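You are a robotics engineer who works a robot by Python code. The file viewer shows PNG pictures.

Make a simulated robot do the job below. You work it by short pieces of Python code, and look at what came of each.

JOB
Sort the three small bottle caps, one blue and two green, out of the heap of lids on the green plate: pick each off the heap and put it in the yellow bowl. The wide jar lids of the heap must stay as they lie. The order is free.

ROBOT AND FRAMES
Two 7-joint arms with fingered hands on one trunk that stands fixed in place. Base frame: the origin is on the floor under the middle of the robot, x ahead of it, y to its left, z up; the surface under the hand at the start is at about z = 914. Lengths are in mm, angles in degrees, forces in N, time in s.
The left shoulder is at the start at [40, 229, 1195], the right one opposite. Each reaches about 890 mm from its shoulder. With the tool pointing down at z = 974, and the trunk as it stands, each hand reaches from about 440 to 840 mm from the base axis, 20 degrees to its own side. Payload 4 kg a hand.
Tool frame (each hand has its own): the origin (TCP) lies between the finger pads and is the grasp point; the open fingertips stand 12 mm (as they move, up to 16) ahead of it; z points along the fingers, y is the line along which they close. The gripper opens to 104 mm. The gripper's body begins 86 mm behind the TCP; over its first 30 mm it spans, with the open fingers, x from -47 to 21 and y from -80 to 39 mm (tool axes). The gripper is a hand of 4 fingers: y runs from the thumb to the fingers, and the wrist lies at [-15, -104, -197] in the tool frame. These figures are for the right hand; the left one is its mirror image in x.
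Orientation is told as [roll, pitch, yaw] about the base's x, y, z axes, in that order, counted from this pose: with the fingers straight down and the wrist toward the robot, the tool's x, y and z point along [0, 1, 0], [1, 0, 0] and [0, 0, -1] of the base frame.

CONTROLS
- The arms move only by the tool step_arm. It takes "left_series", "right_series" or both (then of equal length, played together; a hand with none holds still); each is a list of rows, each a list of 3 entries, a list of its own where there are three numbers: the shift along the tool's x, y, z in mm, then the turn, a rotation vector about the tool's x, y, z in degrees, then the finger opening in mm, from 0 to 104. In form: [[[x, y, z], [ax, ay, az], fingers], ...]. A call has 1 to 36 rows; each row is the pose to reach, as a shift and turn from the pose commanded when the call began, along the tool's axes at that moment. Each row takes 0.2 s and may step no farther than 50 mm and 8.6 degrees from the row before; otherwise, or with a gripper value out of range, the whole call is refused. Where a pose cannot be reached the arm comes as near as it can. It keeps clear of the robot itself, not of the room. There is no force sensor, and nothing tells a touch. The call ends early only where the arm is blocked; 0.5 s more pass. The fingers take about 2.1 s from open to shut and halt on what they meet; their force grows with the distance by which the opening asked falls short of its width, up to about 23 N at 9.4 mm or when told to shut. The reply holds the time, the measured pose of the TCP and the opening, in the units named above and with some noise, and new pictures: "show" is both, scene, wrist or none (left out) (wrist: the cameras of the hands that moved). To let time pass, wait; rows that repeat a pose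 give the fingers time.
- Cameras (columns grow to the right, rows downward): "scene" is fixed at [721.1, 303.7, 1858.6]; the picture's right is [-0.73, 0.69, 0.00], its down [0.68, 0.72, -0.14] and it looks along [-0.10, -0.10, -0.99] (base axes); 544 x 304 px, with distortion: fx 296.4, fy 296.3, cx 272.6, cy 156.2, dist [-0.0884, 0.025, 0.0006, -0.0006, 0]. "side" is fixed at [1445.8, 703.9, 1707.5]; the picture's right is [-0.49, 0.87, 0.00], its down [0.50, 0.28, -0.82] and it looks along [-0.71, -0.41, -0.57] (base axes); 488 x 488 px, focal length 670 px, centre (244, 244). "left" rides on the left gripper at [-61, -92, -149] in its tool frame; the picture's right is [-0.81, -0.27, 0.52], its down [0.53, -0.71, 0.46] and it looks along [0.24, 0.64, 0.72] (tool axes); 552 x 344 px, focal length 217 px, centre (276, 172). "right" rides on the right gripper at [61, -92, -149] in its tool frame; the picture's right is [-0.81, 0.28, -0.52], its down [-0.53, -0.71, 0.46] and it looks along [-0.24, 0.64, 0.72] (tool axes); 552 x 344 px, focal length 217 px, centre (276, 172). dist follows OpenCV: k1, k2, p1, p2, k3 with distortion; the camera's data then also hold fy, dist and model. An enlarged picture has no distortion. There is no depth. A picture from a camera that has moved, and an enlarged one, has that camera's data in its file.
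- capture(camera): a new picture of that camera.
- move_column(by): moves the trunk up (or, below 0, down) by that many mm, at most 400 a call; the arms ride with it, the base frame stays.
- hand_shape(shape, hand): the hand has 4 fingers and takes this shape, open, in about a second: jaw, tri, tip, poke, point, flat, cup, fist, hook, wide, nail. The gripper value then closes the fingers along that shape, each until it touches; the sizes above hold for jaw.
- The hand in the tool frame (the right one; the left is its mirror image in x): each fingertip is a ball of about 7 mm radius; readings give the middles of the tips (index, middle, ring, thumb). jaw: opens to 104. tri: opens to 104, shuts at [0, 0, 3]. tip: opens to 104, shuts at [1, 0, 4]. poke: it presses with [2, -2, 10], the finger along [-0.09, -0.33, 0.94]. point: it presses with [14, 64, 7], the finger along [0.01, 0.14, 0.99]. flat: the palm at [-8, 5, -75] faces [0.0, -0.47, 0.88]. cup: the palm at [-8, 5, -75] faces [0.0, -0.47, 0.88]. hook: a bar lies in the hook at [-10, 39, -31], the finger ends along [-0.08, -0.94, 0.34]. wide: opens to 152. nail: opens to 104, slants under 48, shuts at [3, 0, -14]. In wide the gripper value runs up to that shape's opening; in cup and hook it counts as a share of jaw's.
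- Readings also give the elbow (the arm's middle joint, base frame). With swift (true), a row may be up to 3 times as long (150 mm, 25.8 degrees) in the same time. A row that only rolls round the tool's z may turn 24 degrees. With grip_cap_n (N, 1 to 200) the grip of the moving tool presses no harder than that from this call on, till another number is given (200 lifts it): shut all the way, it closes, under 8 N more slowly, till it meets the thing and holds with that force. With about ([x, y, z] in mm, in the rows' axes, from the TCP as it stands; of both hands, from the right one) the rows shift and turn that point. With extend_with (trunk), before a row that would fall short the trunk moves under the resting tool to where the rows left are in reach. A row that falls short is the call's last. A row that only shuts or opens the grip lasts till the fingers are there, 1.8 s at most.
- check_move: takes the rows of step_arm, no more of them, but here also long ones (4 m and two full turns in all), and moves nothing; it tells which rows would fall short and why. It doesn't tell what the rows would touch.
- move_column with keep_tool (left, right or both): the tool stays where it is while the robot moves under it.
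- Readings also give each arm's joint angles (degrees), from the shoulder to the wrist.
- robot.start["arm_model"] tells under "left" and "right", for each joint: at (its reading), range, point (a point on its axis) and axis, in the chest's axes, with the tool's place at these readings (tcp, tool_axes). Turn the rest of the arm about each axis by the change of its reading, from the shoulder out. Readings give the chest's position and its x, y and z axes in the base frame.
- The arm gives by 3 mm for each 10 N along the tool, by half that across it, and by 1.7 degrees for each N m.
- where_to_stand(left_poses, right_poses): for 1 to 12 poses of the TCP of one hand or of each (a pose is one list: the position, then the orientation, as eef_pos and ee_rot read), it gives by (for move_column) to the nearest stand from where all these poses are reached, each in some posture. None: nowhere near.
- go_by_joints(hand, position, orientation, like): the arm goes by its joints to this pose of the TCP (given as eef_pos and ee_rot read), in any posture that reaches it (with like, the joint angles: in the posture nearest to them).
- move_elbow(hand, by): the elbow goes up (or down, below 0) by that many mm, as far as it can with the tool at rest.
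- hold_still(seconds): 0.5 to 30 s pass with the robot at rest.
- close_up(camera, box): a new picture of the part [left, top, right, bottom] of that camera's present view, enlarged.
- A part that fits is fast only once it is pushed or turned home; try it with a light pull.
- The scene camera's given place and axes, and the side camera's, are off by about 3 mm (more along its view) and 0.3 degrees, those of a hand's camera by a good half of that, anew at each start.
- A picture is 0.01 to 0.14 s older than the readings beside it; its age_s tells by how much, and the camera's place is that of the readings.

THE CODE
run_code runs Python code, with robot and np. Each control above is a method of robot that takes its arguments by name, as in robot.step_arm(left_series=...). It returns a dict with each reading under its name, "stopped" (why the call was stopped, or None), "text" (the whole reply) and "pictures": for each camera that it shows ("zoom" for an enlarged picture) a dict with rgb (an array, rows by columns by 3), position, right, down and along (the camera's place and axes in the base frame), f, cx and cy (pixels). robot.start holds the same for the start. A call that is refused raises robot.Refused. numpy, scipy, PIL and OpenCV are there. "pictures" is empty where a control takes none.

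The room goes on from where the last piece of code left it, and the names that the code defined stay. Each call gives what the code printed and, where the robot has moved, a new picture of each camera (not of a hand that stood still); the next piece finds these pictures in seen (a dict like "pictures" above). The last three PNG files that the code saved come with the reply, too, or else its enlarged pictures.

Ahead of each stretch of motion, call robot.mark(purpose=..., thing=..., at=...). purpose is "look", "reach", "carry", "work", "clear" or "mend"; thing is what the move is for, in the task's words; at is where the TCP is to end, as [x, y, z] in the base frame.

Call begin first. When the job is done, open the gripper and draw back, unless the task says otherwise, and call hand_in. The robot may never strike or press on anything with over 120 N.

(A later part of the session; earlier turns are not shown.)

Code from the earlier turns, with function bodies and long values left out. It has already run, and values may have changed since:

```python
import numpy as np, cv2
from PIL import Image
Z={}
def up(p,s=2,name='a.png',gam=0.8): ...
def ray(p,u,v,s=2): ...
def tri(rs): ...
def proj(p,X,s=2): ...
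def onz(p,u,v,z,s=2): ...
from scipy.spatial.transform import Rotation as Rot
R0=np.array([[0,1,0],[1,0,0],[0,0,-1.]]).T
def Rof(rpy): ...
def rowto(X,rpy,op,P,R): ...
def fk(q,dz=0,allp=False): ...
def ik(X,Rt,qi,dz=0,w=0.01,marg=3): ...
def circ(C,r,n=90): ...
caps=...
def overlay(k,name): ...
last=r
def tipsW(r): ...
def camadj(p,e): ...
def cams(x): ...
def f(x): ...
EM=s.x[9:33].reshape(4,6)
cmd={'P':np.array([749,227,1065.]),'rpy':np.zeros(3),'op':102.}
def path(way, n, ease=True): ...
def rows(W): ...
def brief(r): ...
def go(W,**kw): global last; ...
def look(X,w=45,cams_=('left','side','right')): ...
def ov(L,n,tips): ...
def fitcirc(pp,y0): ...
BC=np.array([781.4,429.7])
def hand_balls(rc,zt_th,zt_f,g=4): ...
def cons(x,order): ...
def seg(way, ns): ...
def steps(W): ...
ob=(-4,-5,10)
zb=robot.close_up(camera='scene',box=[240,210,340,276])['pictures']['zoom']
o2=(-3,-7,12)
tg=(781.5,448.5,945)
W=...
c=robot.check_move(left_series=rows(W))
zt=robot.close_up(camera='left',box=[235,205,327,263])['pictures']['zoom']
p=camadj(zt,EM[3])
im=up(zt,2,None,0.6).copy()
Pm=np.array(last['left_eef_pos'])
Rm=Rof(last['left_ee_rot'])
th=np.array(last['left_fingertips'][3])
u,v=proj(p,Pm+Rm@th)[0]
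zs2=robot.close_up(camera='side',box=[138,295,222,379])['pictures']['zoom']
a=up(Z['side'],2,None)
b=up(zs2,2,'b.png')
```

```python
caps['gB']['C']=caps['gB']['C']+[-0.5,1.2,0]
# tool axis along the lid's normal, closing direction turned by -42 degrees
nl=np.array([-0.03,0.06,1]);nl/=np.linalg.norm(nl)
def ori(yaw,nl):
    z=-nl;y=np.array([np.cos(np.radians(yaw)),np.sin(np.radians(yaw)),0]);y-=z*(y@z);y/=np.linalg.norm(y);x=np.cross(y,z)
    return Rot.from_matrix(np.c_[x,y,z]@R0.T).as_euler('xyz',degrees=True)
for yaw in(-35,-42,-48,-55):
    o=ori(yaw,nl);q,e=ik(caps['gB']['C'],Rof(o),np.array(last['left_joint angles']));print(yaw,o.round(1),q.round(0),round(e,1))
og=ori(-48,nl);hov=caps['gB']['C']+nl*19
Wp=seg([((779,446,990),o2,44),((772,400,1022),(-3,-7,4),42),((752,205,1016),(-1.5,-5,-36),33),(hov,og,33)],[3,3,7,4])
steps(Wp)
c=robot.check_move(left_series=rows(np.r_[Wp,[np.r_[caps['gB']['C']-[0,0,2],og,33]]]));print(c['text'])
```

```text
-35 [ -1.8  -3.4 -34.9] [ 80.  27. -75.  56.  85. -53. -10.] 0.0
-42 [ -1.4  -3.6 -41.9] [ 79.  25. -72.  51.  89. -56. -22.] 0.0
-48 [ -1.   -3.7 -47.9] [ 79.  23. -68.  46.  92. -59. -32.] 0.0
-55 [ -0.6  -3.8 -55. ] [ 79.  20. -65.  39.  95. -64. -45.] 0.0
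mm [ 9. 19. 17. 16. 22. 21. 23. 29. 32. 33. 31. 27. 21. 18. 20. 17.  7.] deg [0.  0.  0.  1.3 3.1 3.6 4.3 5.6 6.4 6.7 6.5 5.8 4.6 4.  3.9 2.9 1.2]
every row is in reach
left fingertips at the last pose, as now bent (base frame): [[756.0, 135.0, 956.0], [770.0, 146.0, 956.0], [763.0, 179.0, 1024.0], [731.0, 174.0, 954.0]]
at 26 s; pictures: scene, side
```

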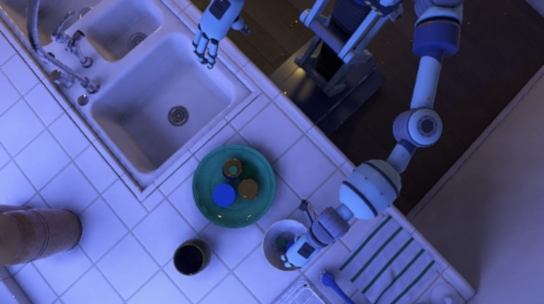

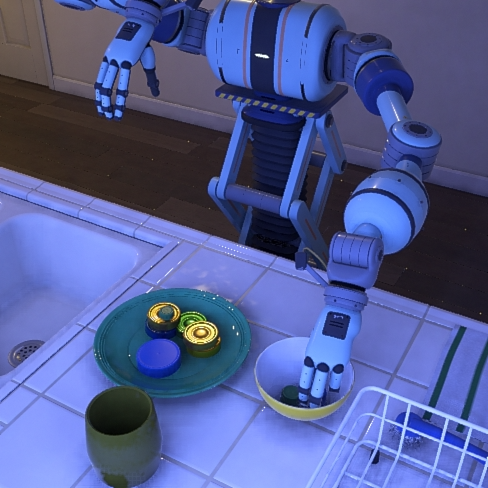

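```python
og=ori(-52,nl);hov=caps['gB']['C']+nl*19
robot.mark(purpose='clear',thing='blue bottle cap',at=[779,446,990])
r=go([np.r_[cmd['P'],cmd['rpy'],43]])
W=seg([((779,446,990),o2,43),((772,400,1022),(-3,-7,4),42),((752,205,1016),(-1.5,-5,-39),33),(hov,og,33)],[3,3,7,4])
steps(W)
c=robot.check_move(left_series=rows(np.r_[W,[np.r_[caps['gB']['C']-[0,0,2],og,33]]]));print(c['text'])
if 'every row' in c['text']:
    robot.mark(purpose='reach',thing='small green bottle cap',at=[float(v) for v in caps['gB']['C'].round(1)])
    r=go(W)
    L=look((749,155,965),42)
    ov(L,'gB',tipsW(r)[[0,1,3]])
```

```text
stopped None t 27.5 [781.8, 448.0, 944.0] [-3.0, -6.7, 11.7] open 41.9 q [80.3, 39.4, -78.5, 41.3, 71.5, -44.3, 18.1] chest [16.4, -0.3, 1195.1]
 tips tool [[-8.4, 29.3, 3.8], [9.5, 28.3, 3.5], [24.5, -7.1, -55.6], [-1.1, -29.0, 3.0]]
 tips base [[812.4, 445.6, 944.1], [807.9, 462.9, 943.3], [763.1, 472.1, 997.0], [754.2, 441.0, 937.7]]
mm [ 9. 19. 17. 16. 22. 21. 23. 29. 32. 33. 31. 27. 21. 18. 20. 17.  7.] deg [0.  0.  0.  1.3 3.1 3.6 4.5 6.  6.9 7.3 7.1 6.3 5.  4.4 4.2 3.2 1.3]
every row is in reach
left fingertips at the last pose, as now bent (base frame): [[760.0, 127.0, 957.0], [773.0, 139.0, 957.0], [763.0, 180.0, 1014.0], [730.0, 178.0, 954.0]]
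stopped None t 31.6 [747.7, 156.4, 980.2] [-0.9, -3.6, -52.3] open 32.8 q [81.7, 22.3, -70.3, 43.1, 97.2, -62.0, -38.7] chest [16.0, -0.9, 1195.7]
 tips tool [[-9.4, 22.9, 4.4], [9.0, 24.0, 4.3], [25.3, -6.8, -55.3], [-0.4, -24.0, 2.8]]
 tips base [[754.3, 132.3, 977.4], [769.6, 142.7, 977.3], [762.1, 180.5, 1034.6], [732.8, 174.9, 975.9]]
at 32 s; pictures: scene, left, side, a.png, b.png, c.png
```

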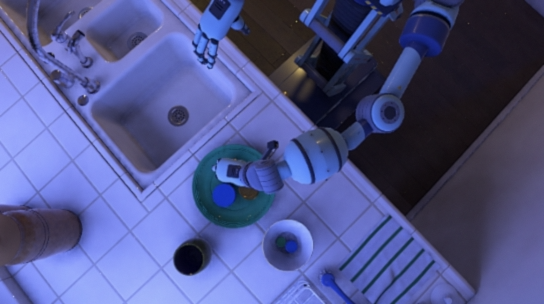

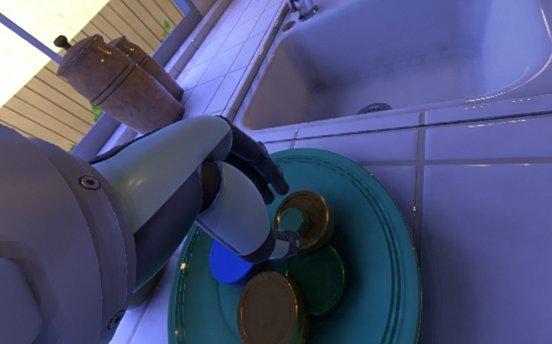

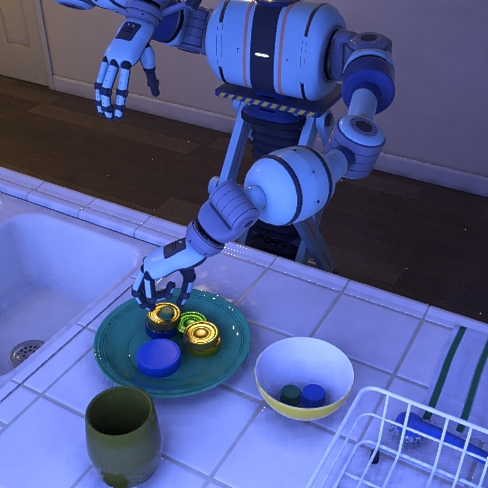

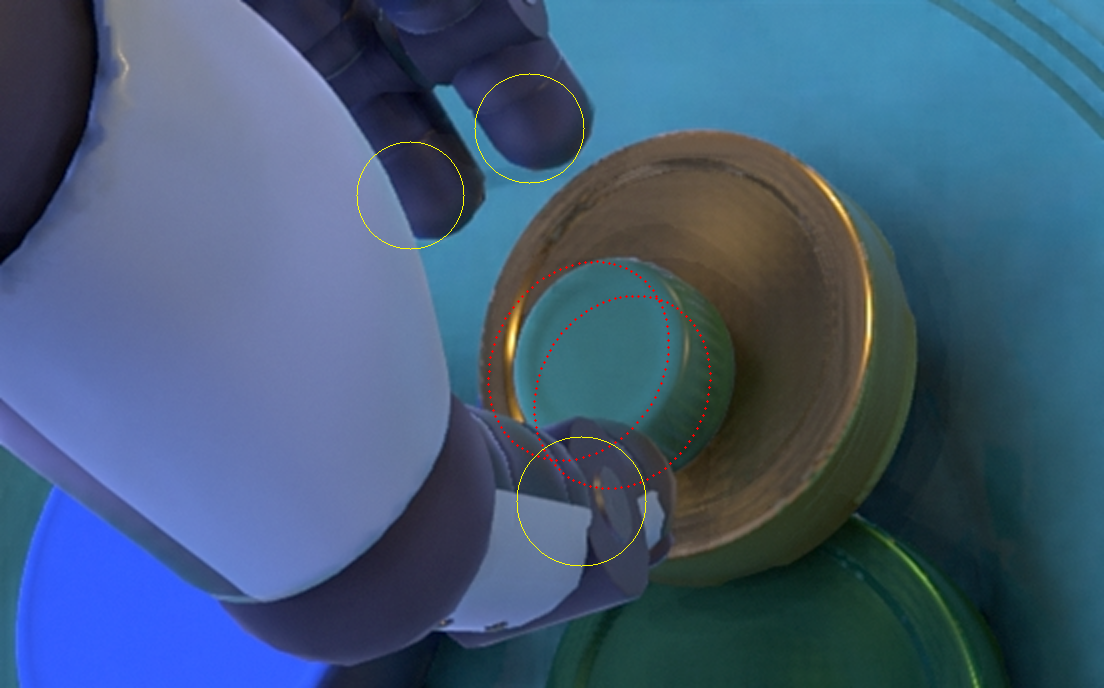

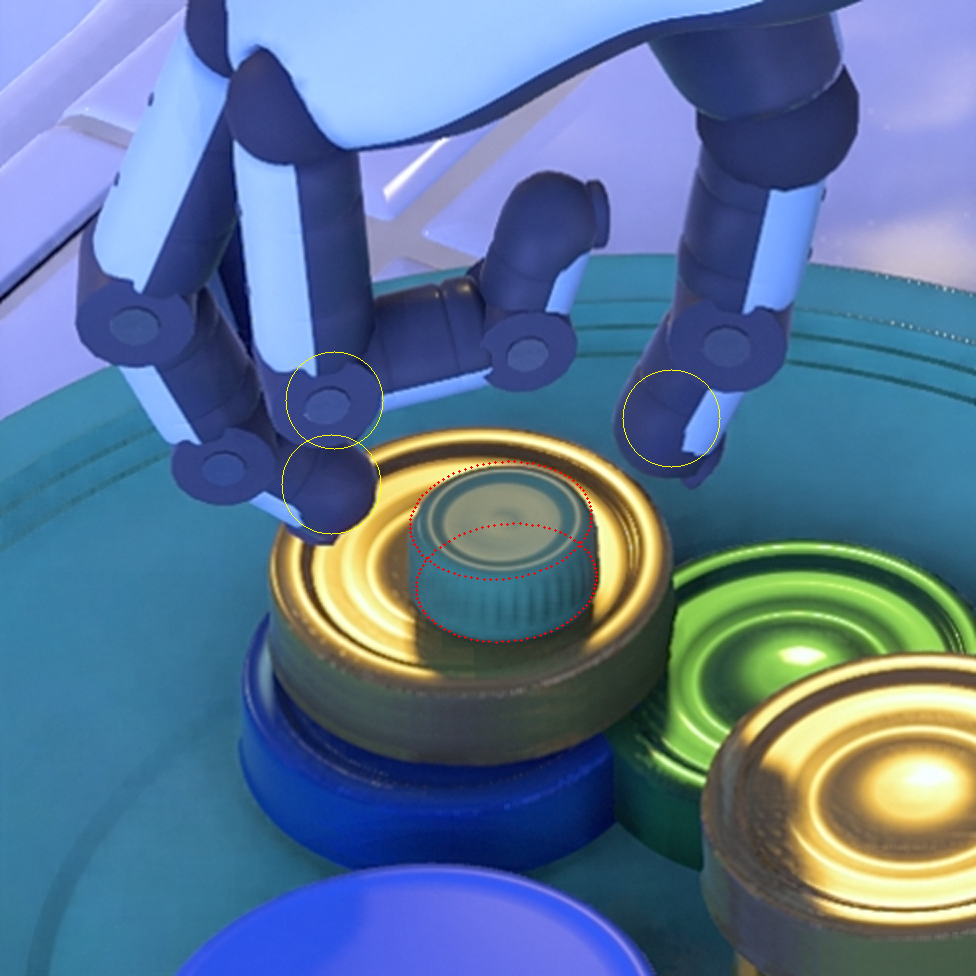

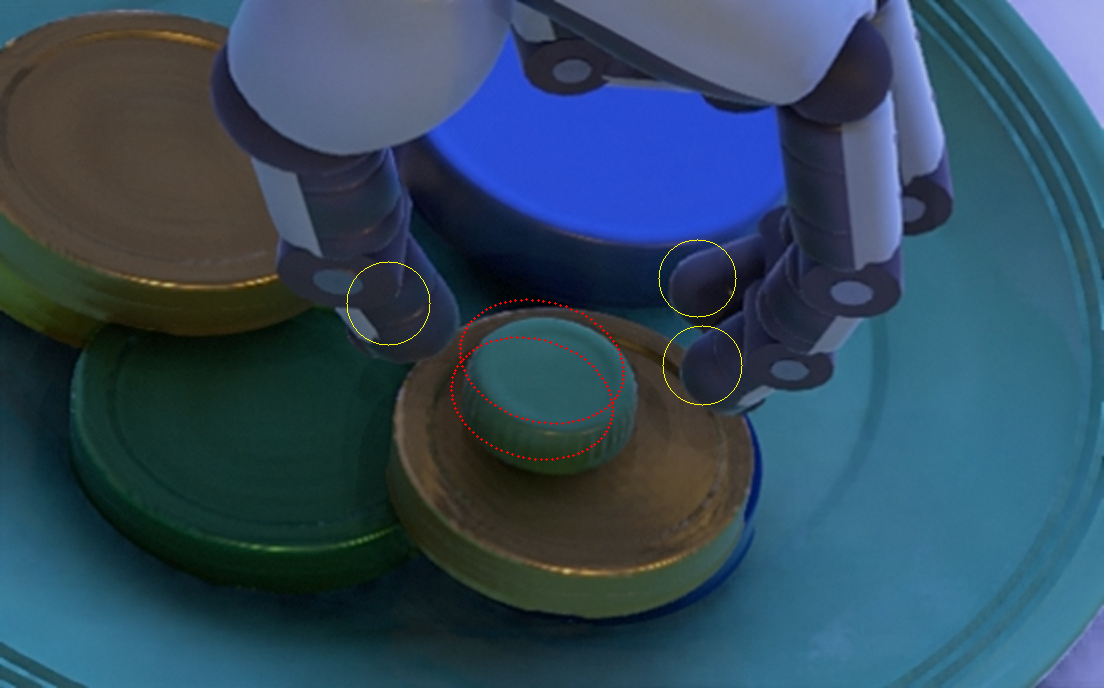

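```python
g=cmd['P']-nl*17.8+np.array([-0.4,0.2,0])
W=list(path([(g,og,33)],4))
W.append(np.r_[W[-1][:6],0])
Lh=L
r=go(W,grip_cap_n=5)
L=look((749,155,965),42)
```

```text
stopped None t 33.7 [747.2, 156.5, 962.6] [-1.0, -3.5, -52.3] open 20.0 q [80.0, 22.0, -69.9, 42.7, 96.8, -60.7, -39.6] chest [15.8, -0.8, 1195.7]
 tips tool [[-8.0, 16.2, 3.8], [7.7, 16.3, 4.0], [25.1, -6.8, -57.2], [0.5, -20.4, 2.5]]
 tips base [[750.8, 138.6, 959.9], [763.3, 148.1, 959.5], [761.6, 180.6, 1018.8], [735.2, 172.8, 958.9]]
at 34 s; pictures: scene, left, side, a.png, b.png, c.png
```

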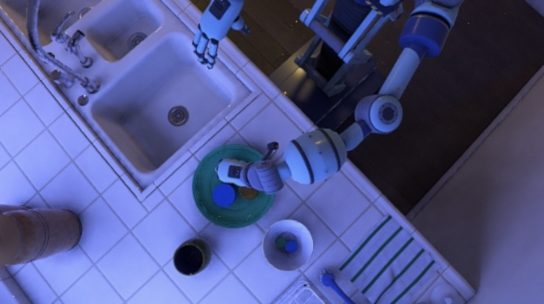

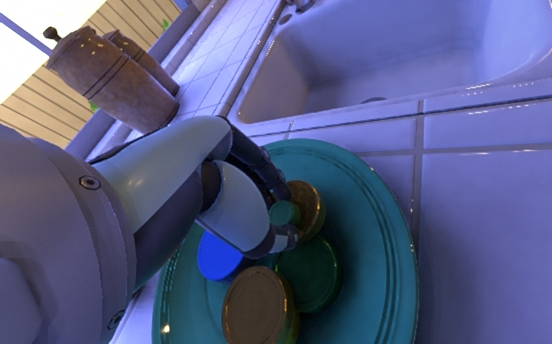

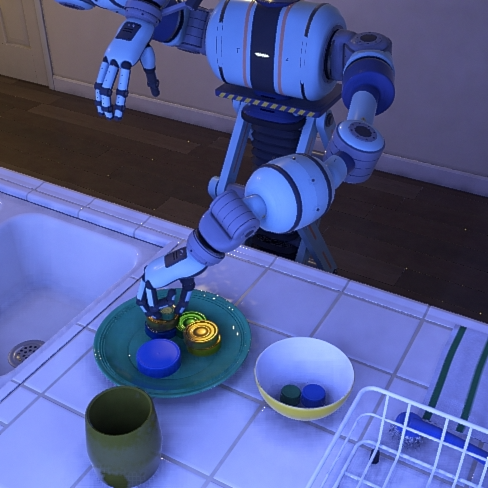

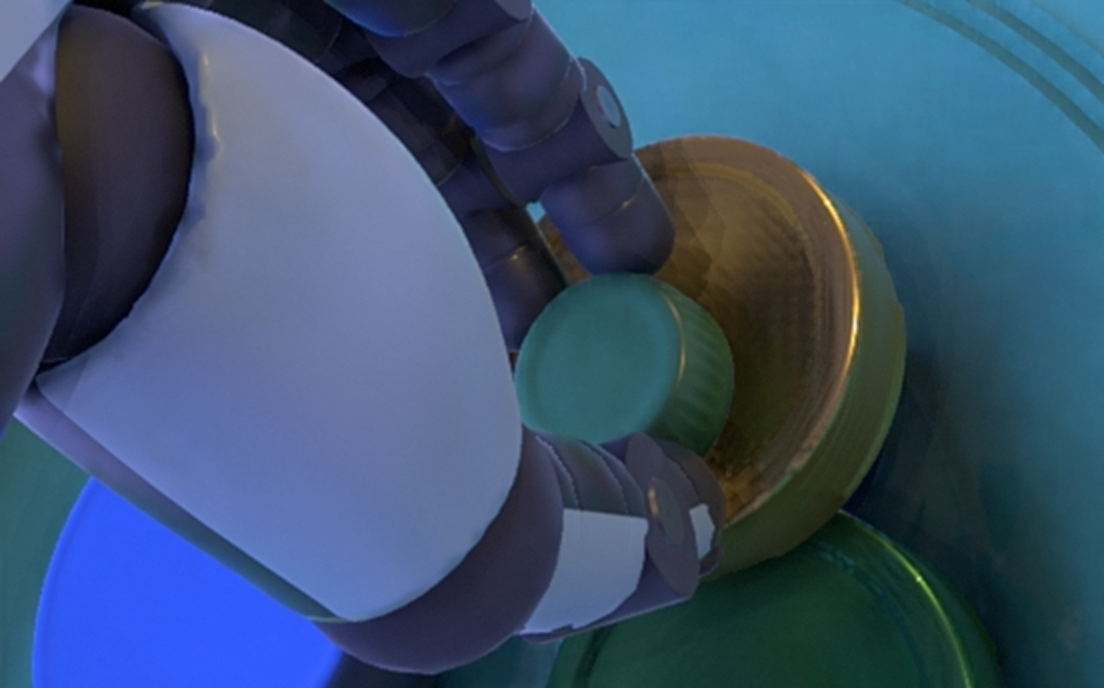

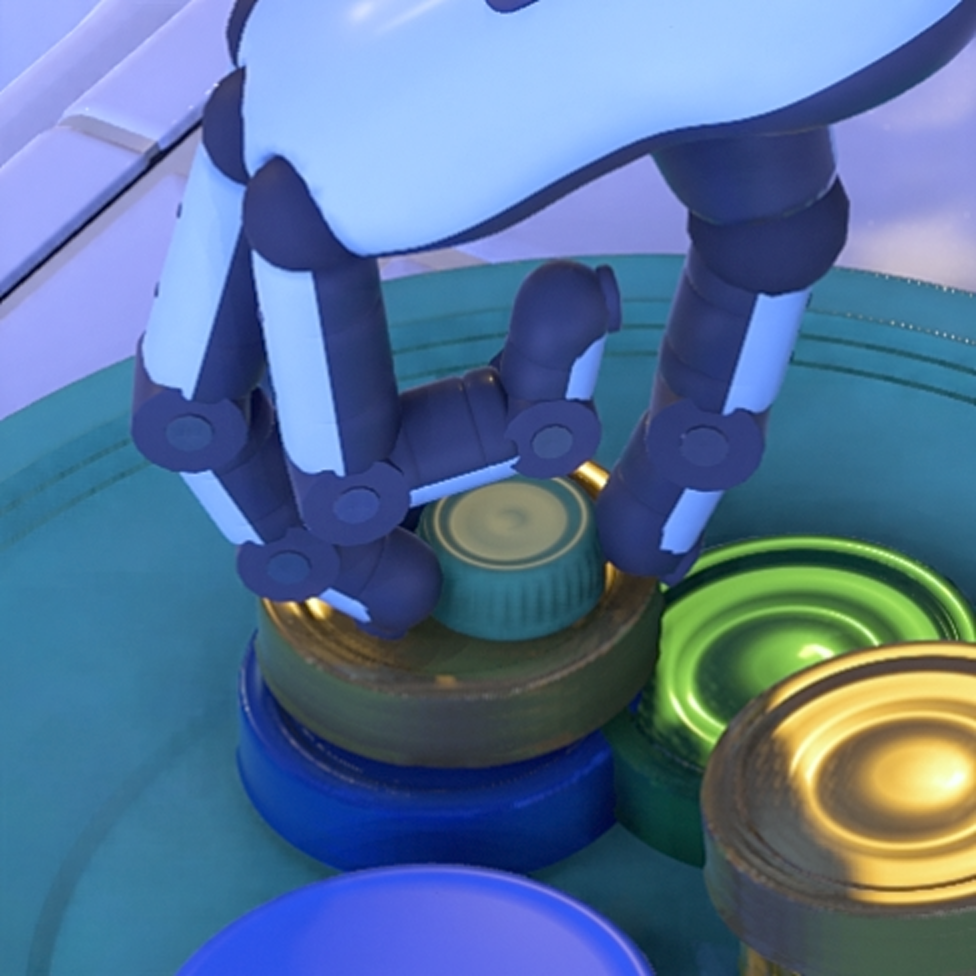

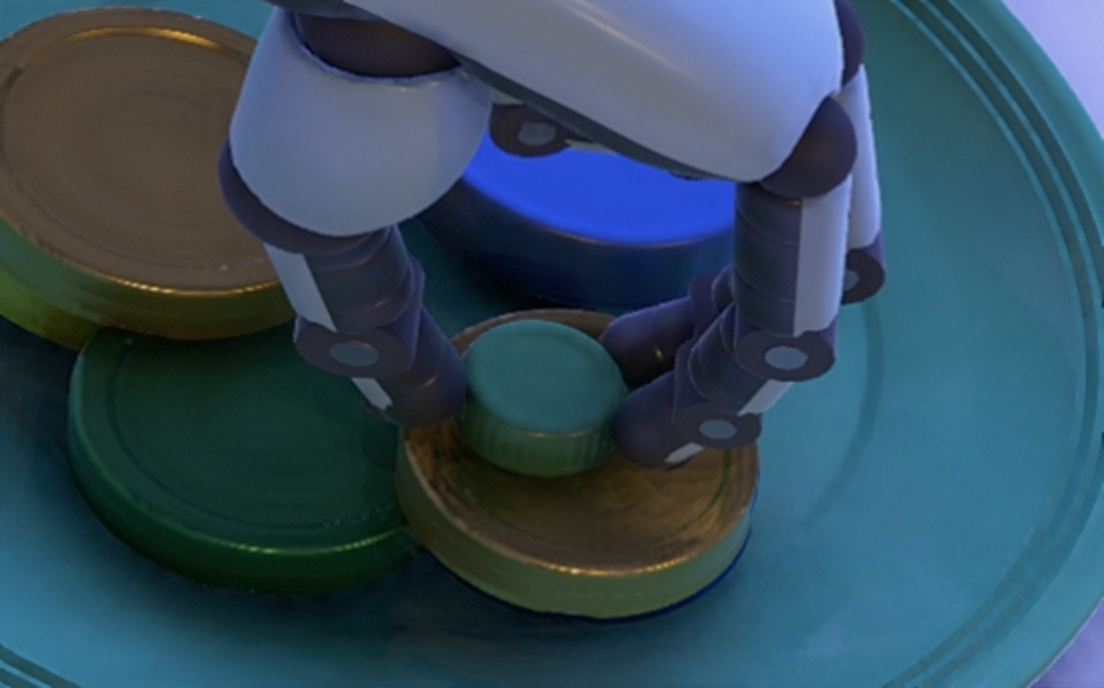

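```python
robot.mark(purpose='carry',thing='small green bottle cap',at=[765,419,952])
W=path([(cmd['P']+nl*24,og,0)],4)
r=go(W)
L=look((749,155,965),42,('side','right'))
zb=robot.close_up(camera='scene',box=[240,210,340,276])['pictures']['zoom'];up(zb,2,'c.png')
```

```text
stopped None t 35.2 [748.3, 157.8, 985.2] [-0.9, -3.5, -52.3] open 18.9 q [81.8, 22.6, -69.4, 43.8, 96.4, -62.7, -38.1] chest [15.8, -0.7, 1195.7]
 tips tool [[-8.0, 16.2, 3.8], [9.4, 15.8, 5.3], [24.9, -4.6, -63.7], [0.5, -20.4, 2.5]]
 tips base [[751.9, 139.9, 982.5], [765.5, 150.8, 980.7], [763.6, 180.3, 1048.1], [736.3, 174.1, 981.5]]
at 35 s; pictures: scene, left, side, a.png, b.png, c.png
```

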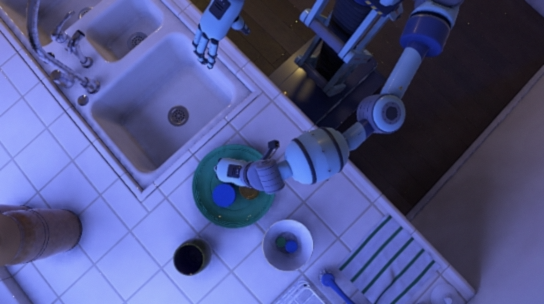

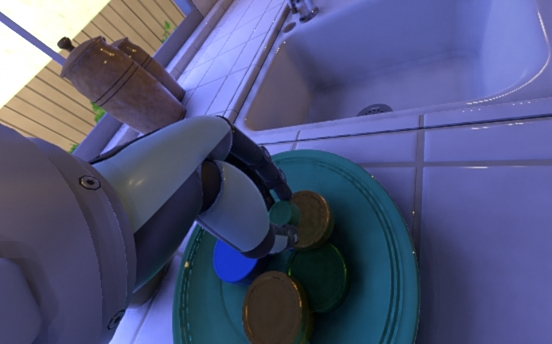

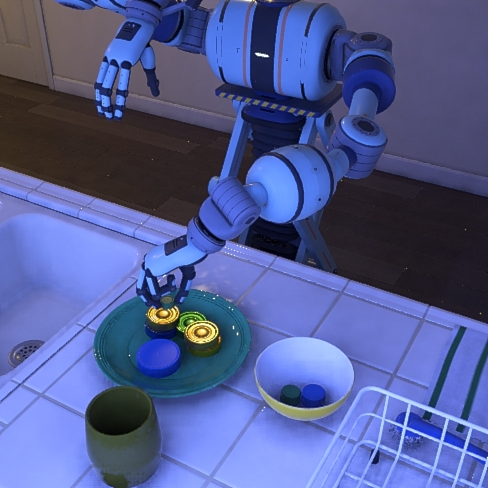

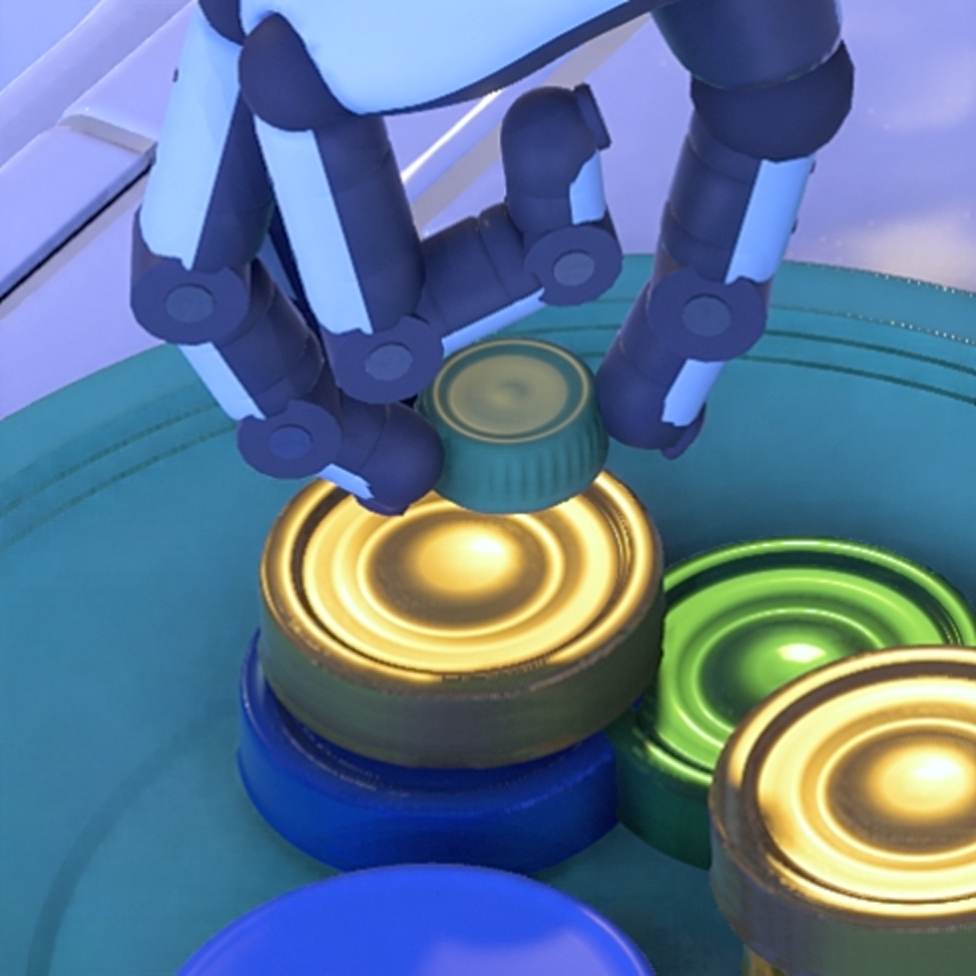

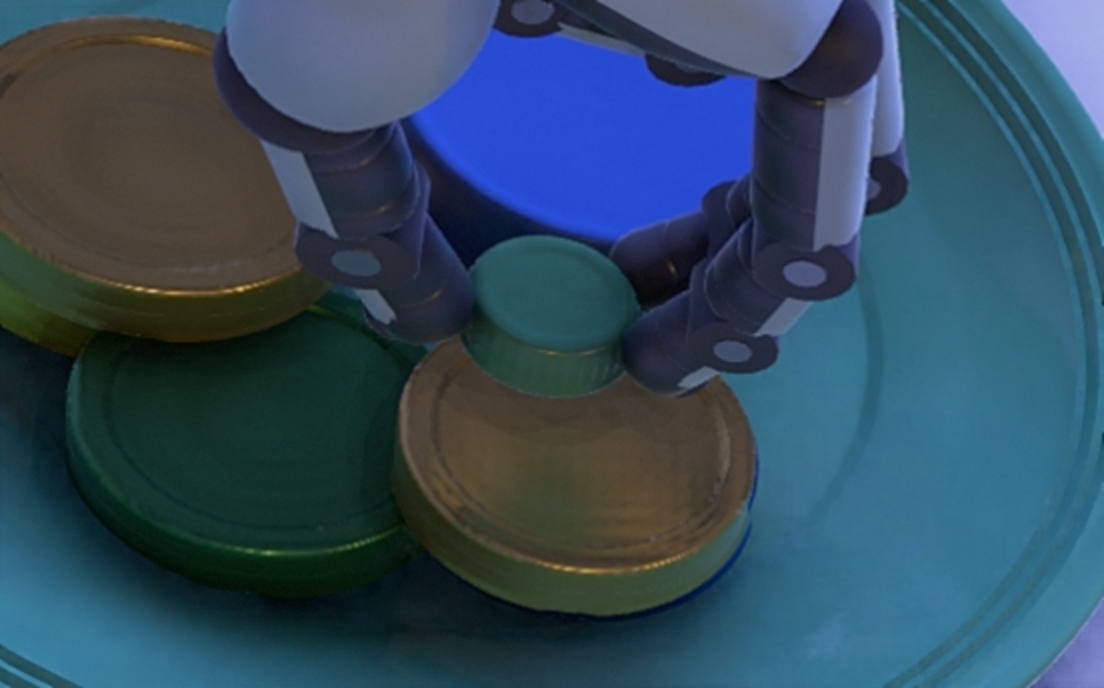

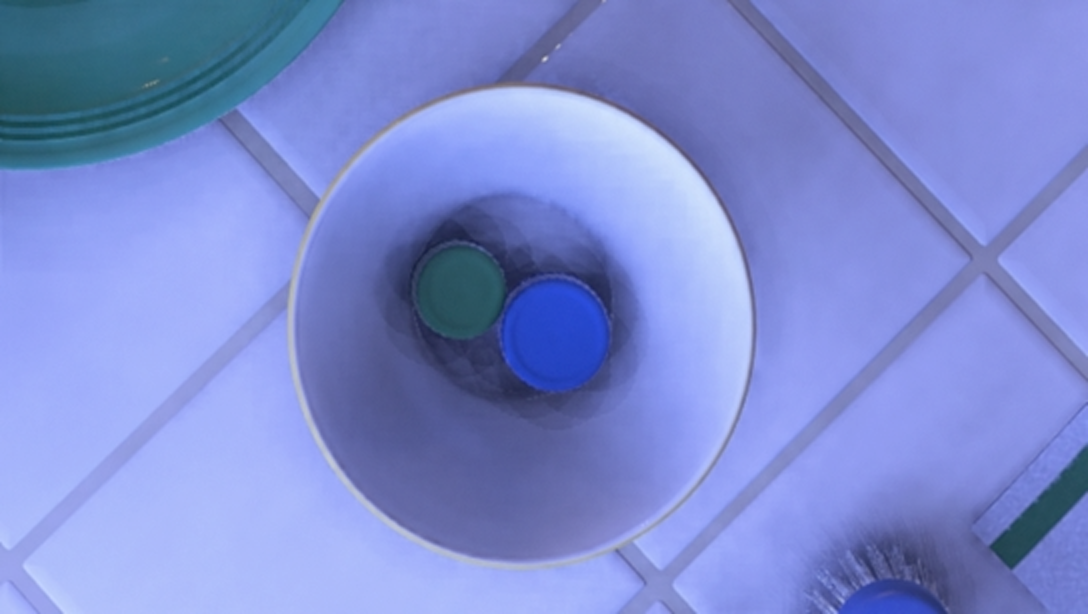

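```python
pc=camadj(zb,EM[0]);pa=onz(pc,460,291,941)[:2]-BC;pb=onz(pc,556,335,941)[:2]-BC;print(pa,pb)
sp=np.array([-20,-6.]);print(np.linalg.norm(sp-pa)-28.4,np.linalg.norm(sp-pb)-31.5)
o3=(0,-6,-10);tg=np.r_[BC+sp+[1,0],954]
W=seg([((751,215,1020),(-0.6,-4.5,-41),0),((760,385,1024),(0,-6,-14),0),((tg[0],tg[1],992),o3,0),(tg,o3,0)],[4,6,3,4])
steps(W);c=robot.check_move(left_series=rows(W));print(c['text'])
if 'every row' in c['text'] and np.linalg.norm(sp-pa)>29 and np.linalg.norm(sp-pb)>32:
    robot.mark(purpose='carry',thing='small green bottle cap',at=[float(v) for v in tg])
    r=go(W)
    L=look((770,425,945),60,('left','side','scene'))
```

```text
[ 10.38383555 -15.9063362 ] [-3.07253592 16.2689642 ]
3.557987420963787 -3.5277672133696214
mm [ 7. 18. 22. 20. 23. 30. 33. 33. 29. 22. 19. 20. 14. 12. 12. 10.  4.] deg [1.1 2.7 3.6 3.6 4.1 5.1 5.5 5.2 4.4 2.9 1.9 1.5 0.6 0.  0.  0.  0. ]
every row is in reach
left fingertips at the last pose, as now bent (base frame): [[777.0, 412.0, 952.0], [780.0, 430.0, 951.0], [755.0, 450.0, 1017.0], [743.0, 427.0, 949.0]]
at 35 s; pictures: scene, side
```

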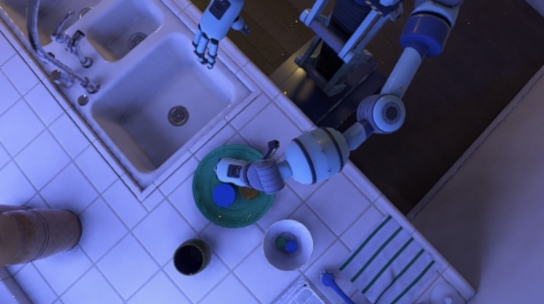

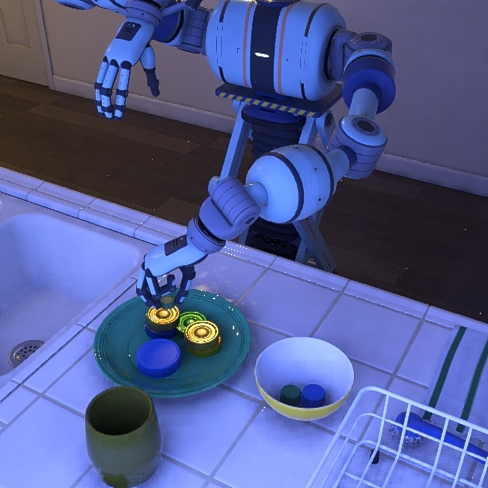

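```python
sp=np.array([-19.5,-12.]);print(np.linalg.norm(sp-pa)-28.4,np.linalg.norm(sp-pb)-31.5)
o3=(0,-6,-12);tg=np.r_[BC+sp+[1,0],954]
W=seg([((751,215,1020),(-0.6,-4.5,-41),0),((760,382,1024),(0,-6,-16),0),((tg[0],tg[1],992),o3,0),(tg,o3,0)],[4,6,3,4])
c=robot.check_move(left_series=rows(W));print(c['text'])
if 'every row' in c['text']:
    robot.mark(purpose='carry',thing='small green bottle cap',at=[float(v) for v in tg])
    r=go(W)
    L=look((770,425,945),60,('left','side','scene'))
```

```text
1.738067124552007 1.195502954396737
every row is in reach
left fingertips at the last pose, as now bent (base frame): [[777.0, 405.0, 952.0], [781.0, 423.0, 951.0], [757.0, 444.0, 1017.0], [744.0, 422.0, 949.0]]
stopped None t 38.8 [763.0, 417.9, 953.1] [0.1, -5.9, -12.0] open 18.9 q [79.2, 42.0, -74.3, 44.9, 87.7, -47.5, -14.0] chest [15.8, -0.7, 1195.8]
 tips tool [[-8.0, 16.2, 3.8], [9.4, 15.8, 5.3], [24.9, -4.6, -63.7], [0.5, -20.4, 2.5]]
 tips base [[777.5, 406.6, 951.0], [780.9, 423.7, 949.5], [757.3, 444.5, 1016.0], [743.5, 422.6, 948.5]]
at 39 s; pictures: scene, left, side, a.png, b.png, c.png
```

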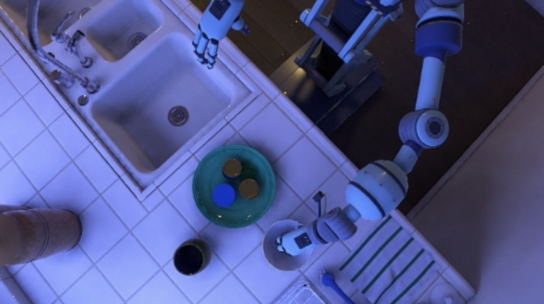

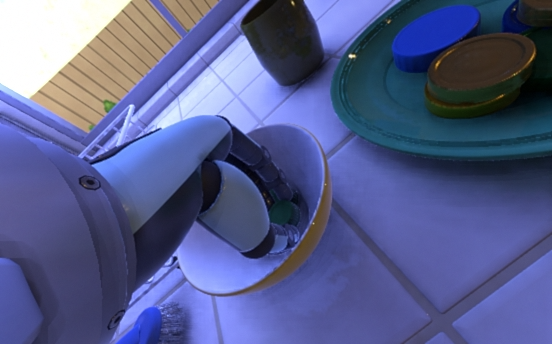

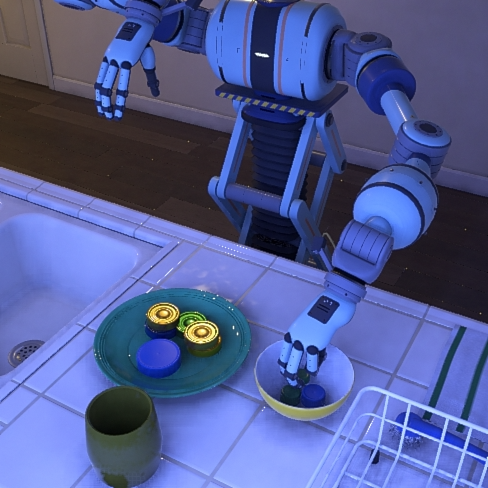

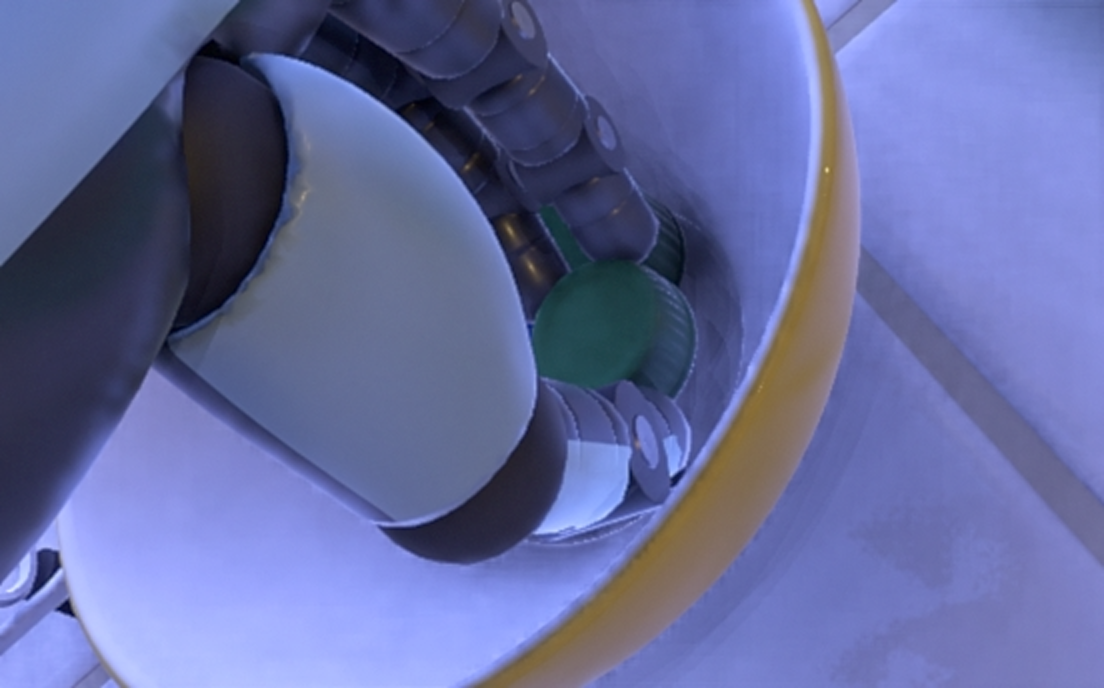

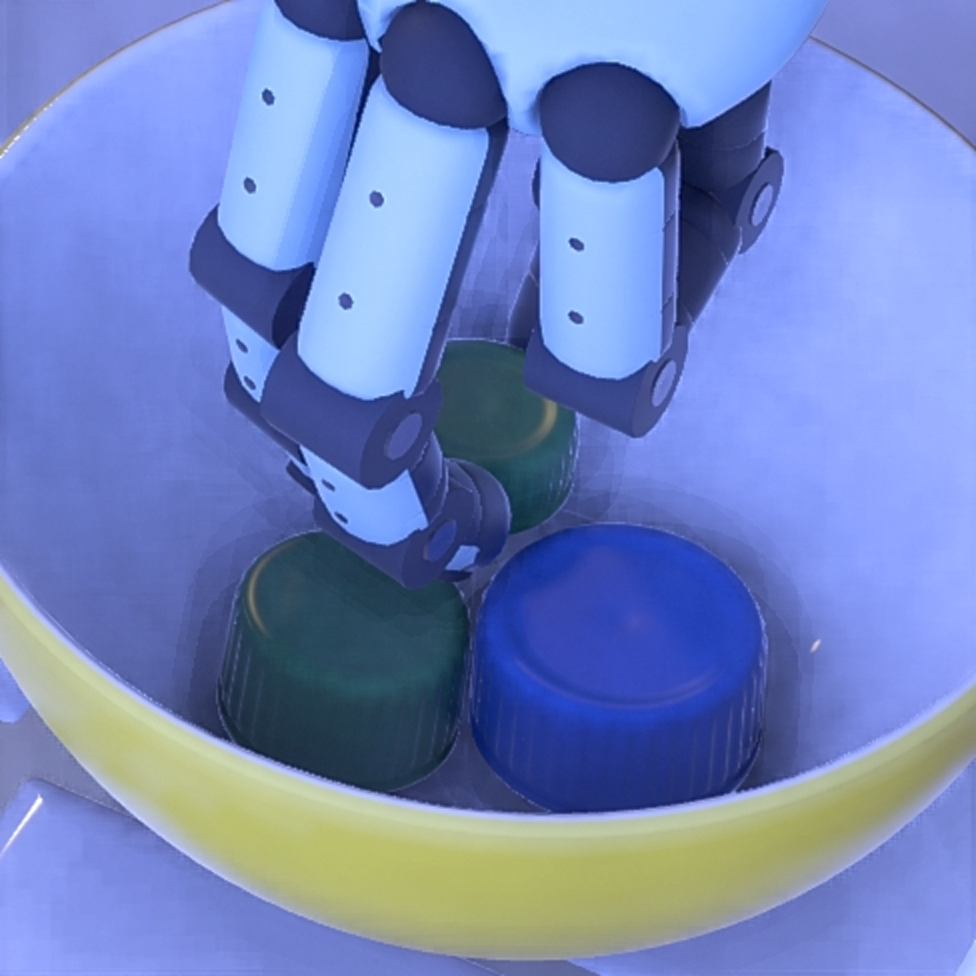

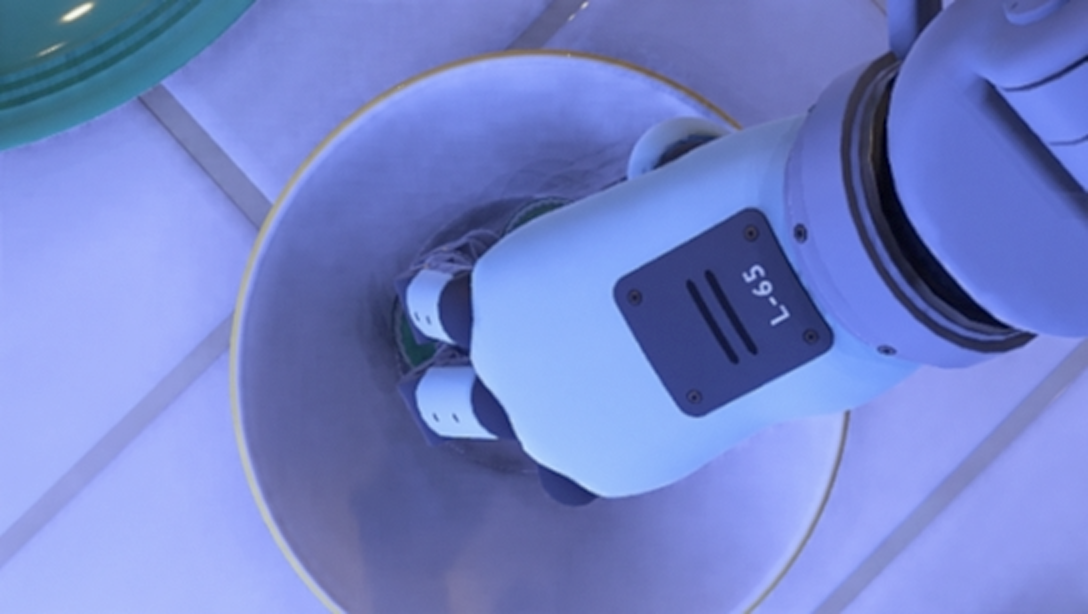

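```python
end=(690,410,1090)
robot.mark(purpose='clear',thing='small green bottle cap',at=list(end))
r=go([np.r_[cmd['P'],cmd['rpy'],30]])
W=seg([((763,418,995),o3,32),((745,416,1050),(0,-5,-9),62),(end,(0,-2,-3),104)],[3,3,5])
steps(W);c=robot.check_move(left_series=rows(W));print(c['text'])
if 'every row' in c['text']:
    r=go(W)
    zb=robot.close_up(camera='side',box=[240,315,370,445])['pictures']['zoom'];up(zb,2,'a.png')
    zh=robot.close_up(camera='scene',box=[190,160,280,210])['pictures']['zoom']
    Image.fromarray(up(Z['scene'],2,None)//2+up(zh,2,None)//2).save('b.png')
    zs2=robot.close_up(camera='side',box=[138,295,222,379])['pictures']['zoom']
    Image.fromarray(up(Z['side'],2,None)//2+up(zs2,2,None)//2).save('c.png')
```

```text
stopped None t 40.2 [763.0, 418.1, 953.5] [0.1, -5.9, -12.0] open 30.2 q [79.2, 42.0, -74.3, 44.9, 87.7, -47.5, -14.0] chest [15.8, -0.8, 1195.8]
 tips tool [[-8.6, 22.4, 4.3], [8.6, 21.9, 4.3], [24.3, -7.1, -56.8], [-0.6, -24.5, 4.7]]
 tips base [[783.4, 405.0, 951.5], [786.5, 421.9, 951.5], [755.4, 444.5, 1009.3], [739.5, 422.5, 946.3]]
mm [ 7. 16. 18. 19. 22. 18. 16. 18. 17. 13.  5.] deg [0.  0.  0.  0.6 1.3 1.3 1.4 1.8 1.7 1.3 0.5]
every row is in reach
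left fingertips at the last pose, as now bent (base frame): [[712.0, 400.0, 1087.0], [713.0, 418.0, 1087.0], [682.0, 435.0, 1147.0], [666.0, 411.0, 1086.0]]
stopped None t 42.9 [690.2, 410.1, 1090.7] [-0.1, -1.8, -3.0] open 77.7 q [92.4, 55.0, -77.6, 72.7, 77.0, -65.7, 15.3] chest [17.3, -0.3, 1200.2]
 tips tool [[-8.5, 45.3, 3.7], [9.0, 44.8, 4.0], [25.2, -7.6, -54.8], [1.0, -46.4, 3.3]]
 tips base [[735.1, 399.2, 1088.4], [735.5, 416.7, 1088.1], [682.2, 435.8, 1145.2], [644.0, 413.5, 1085.9]]
at 43 s; pictures: scene, left, side, a.png, b.png, c.png
```

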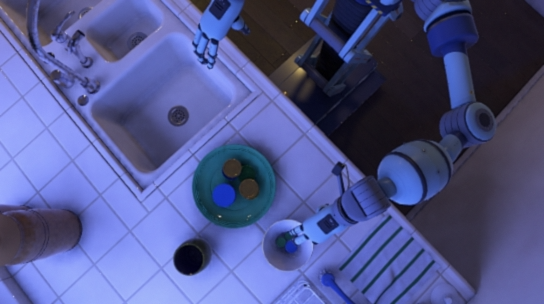

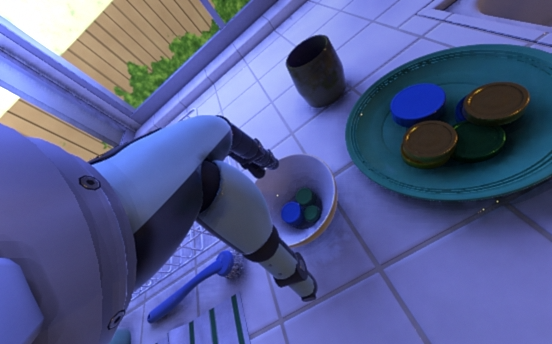

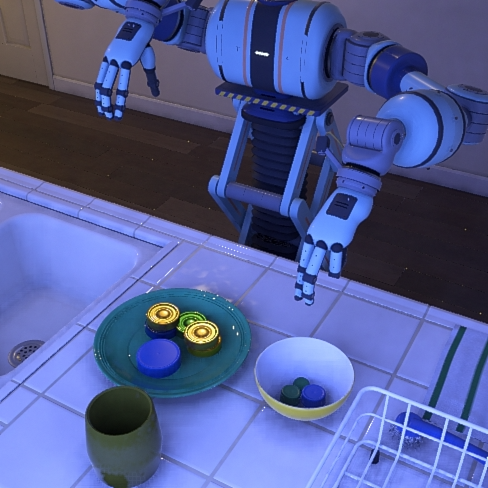

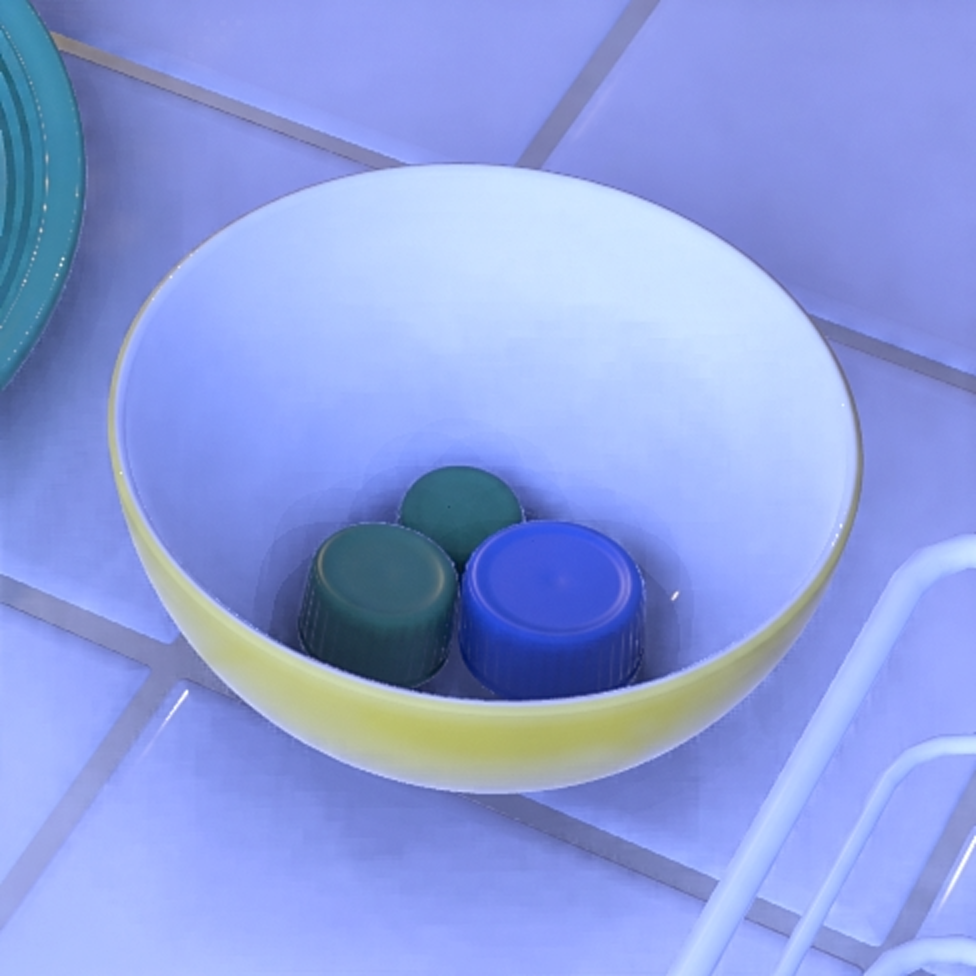

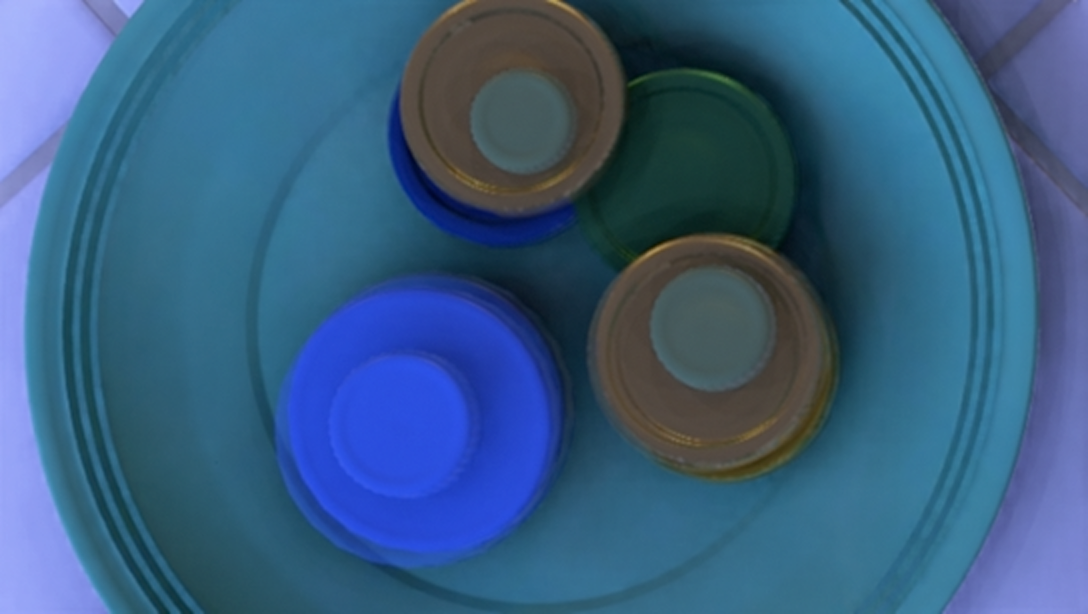

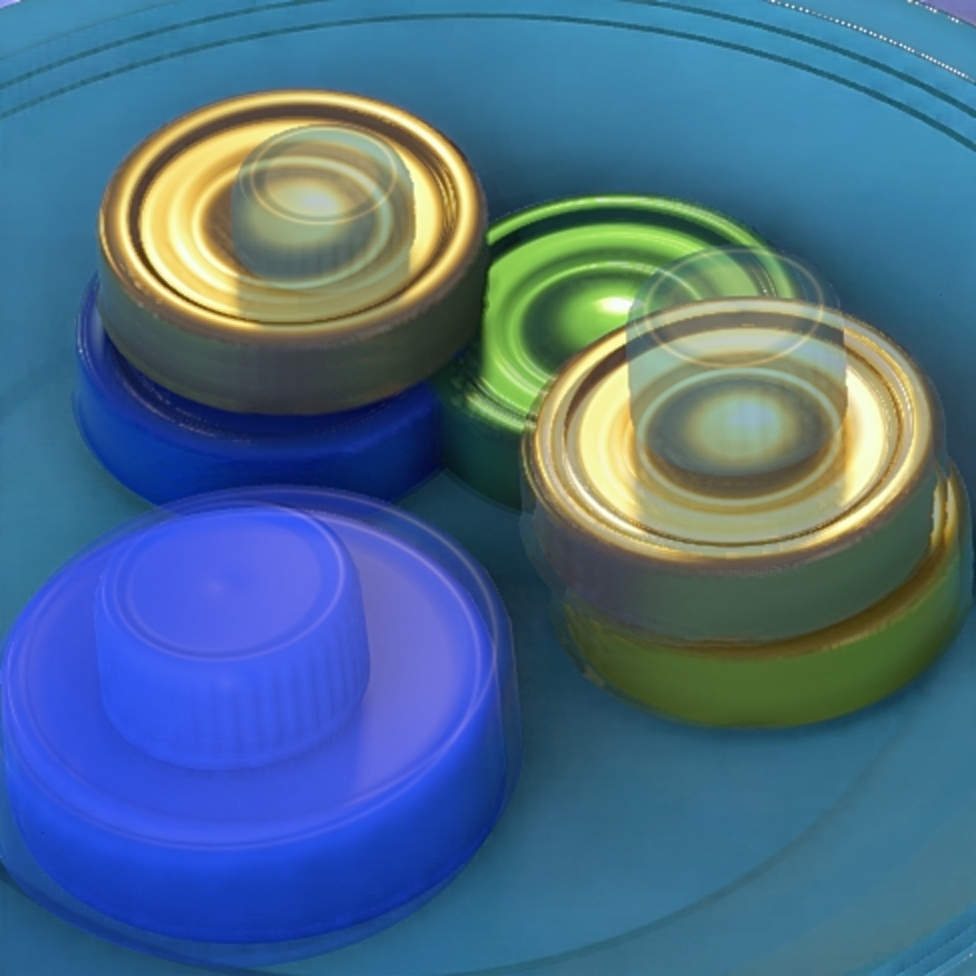

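Request:
hand_in()

```text
Handed in.
```

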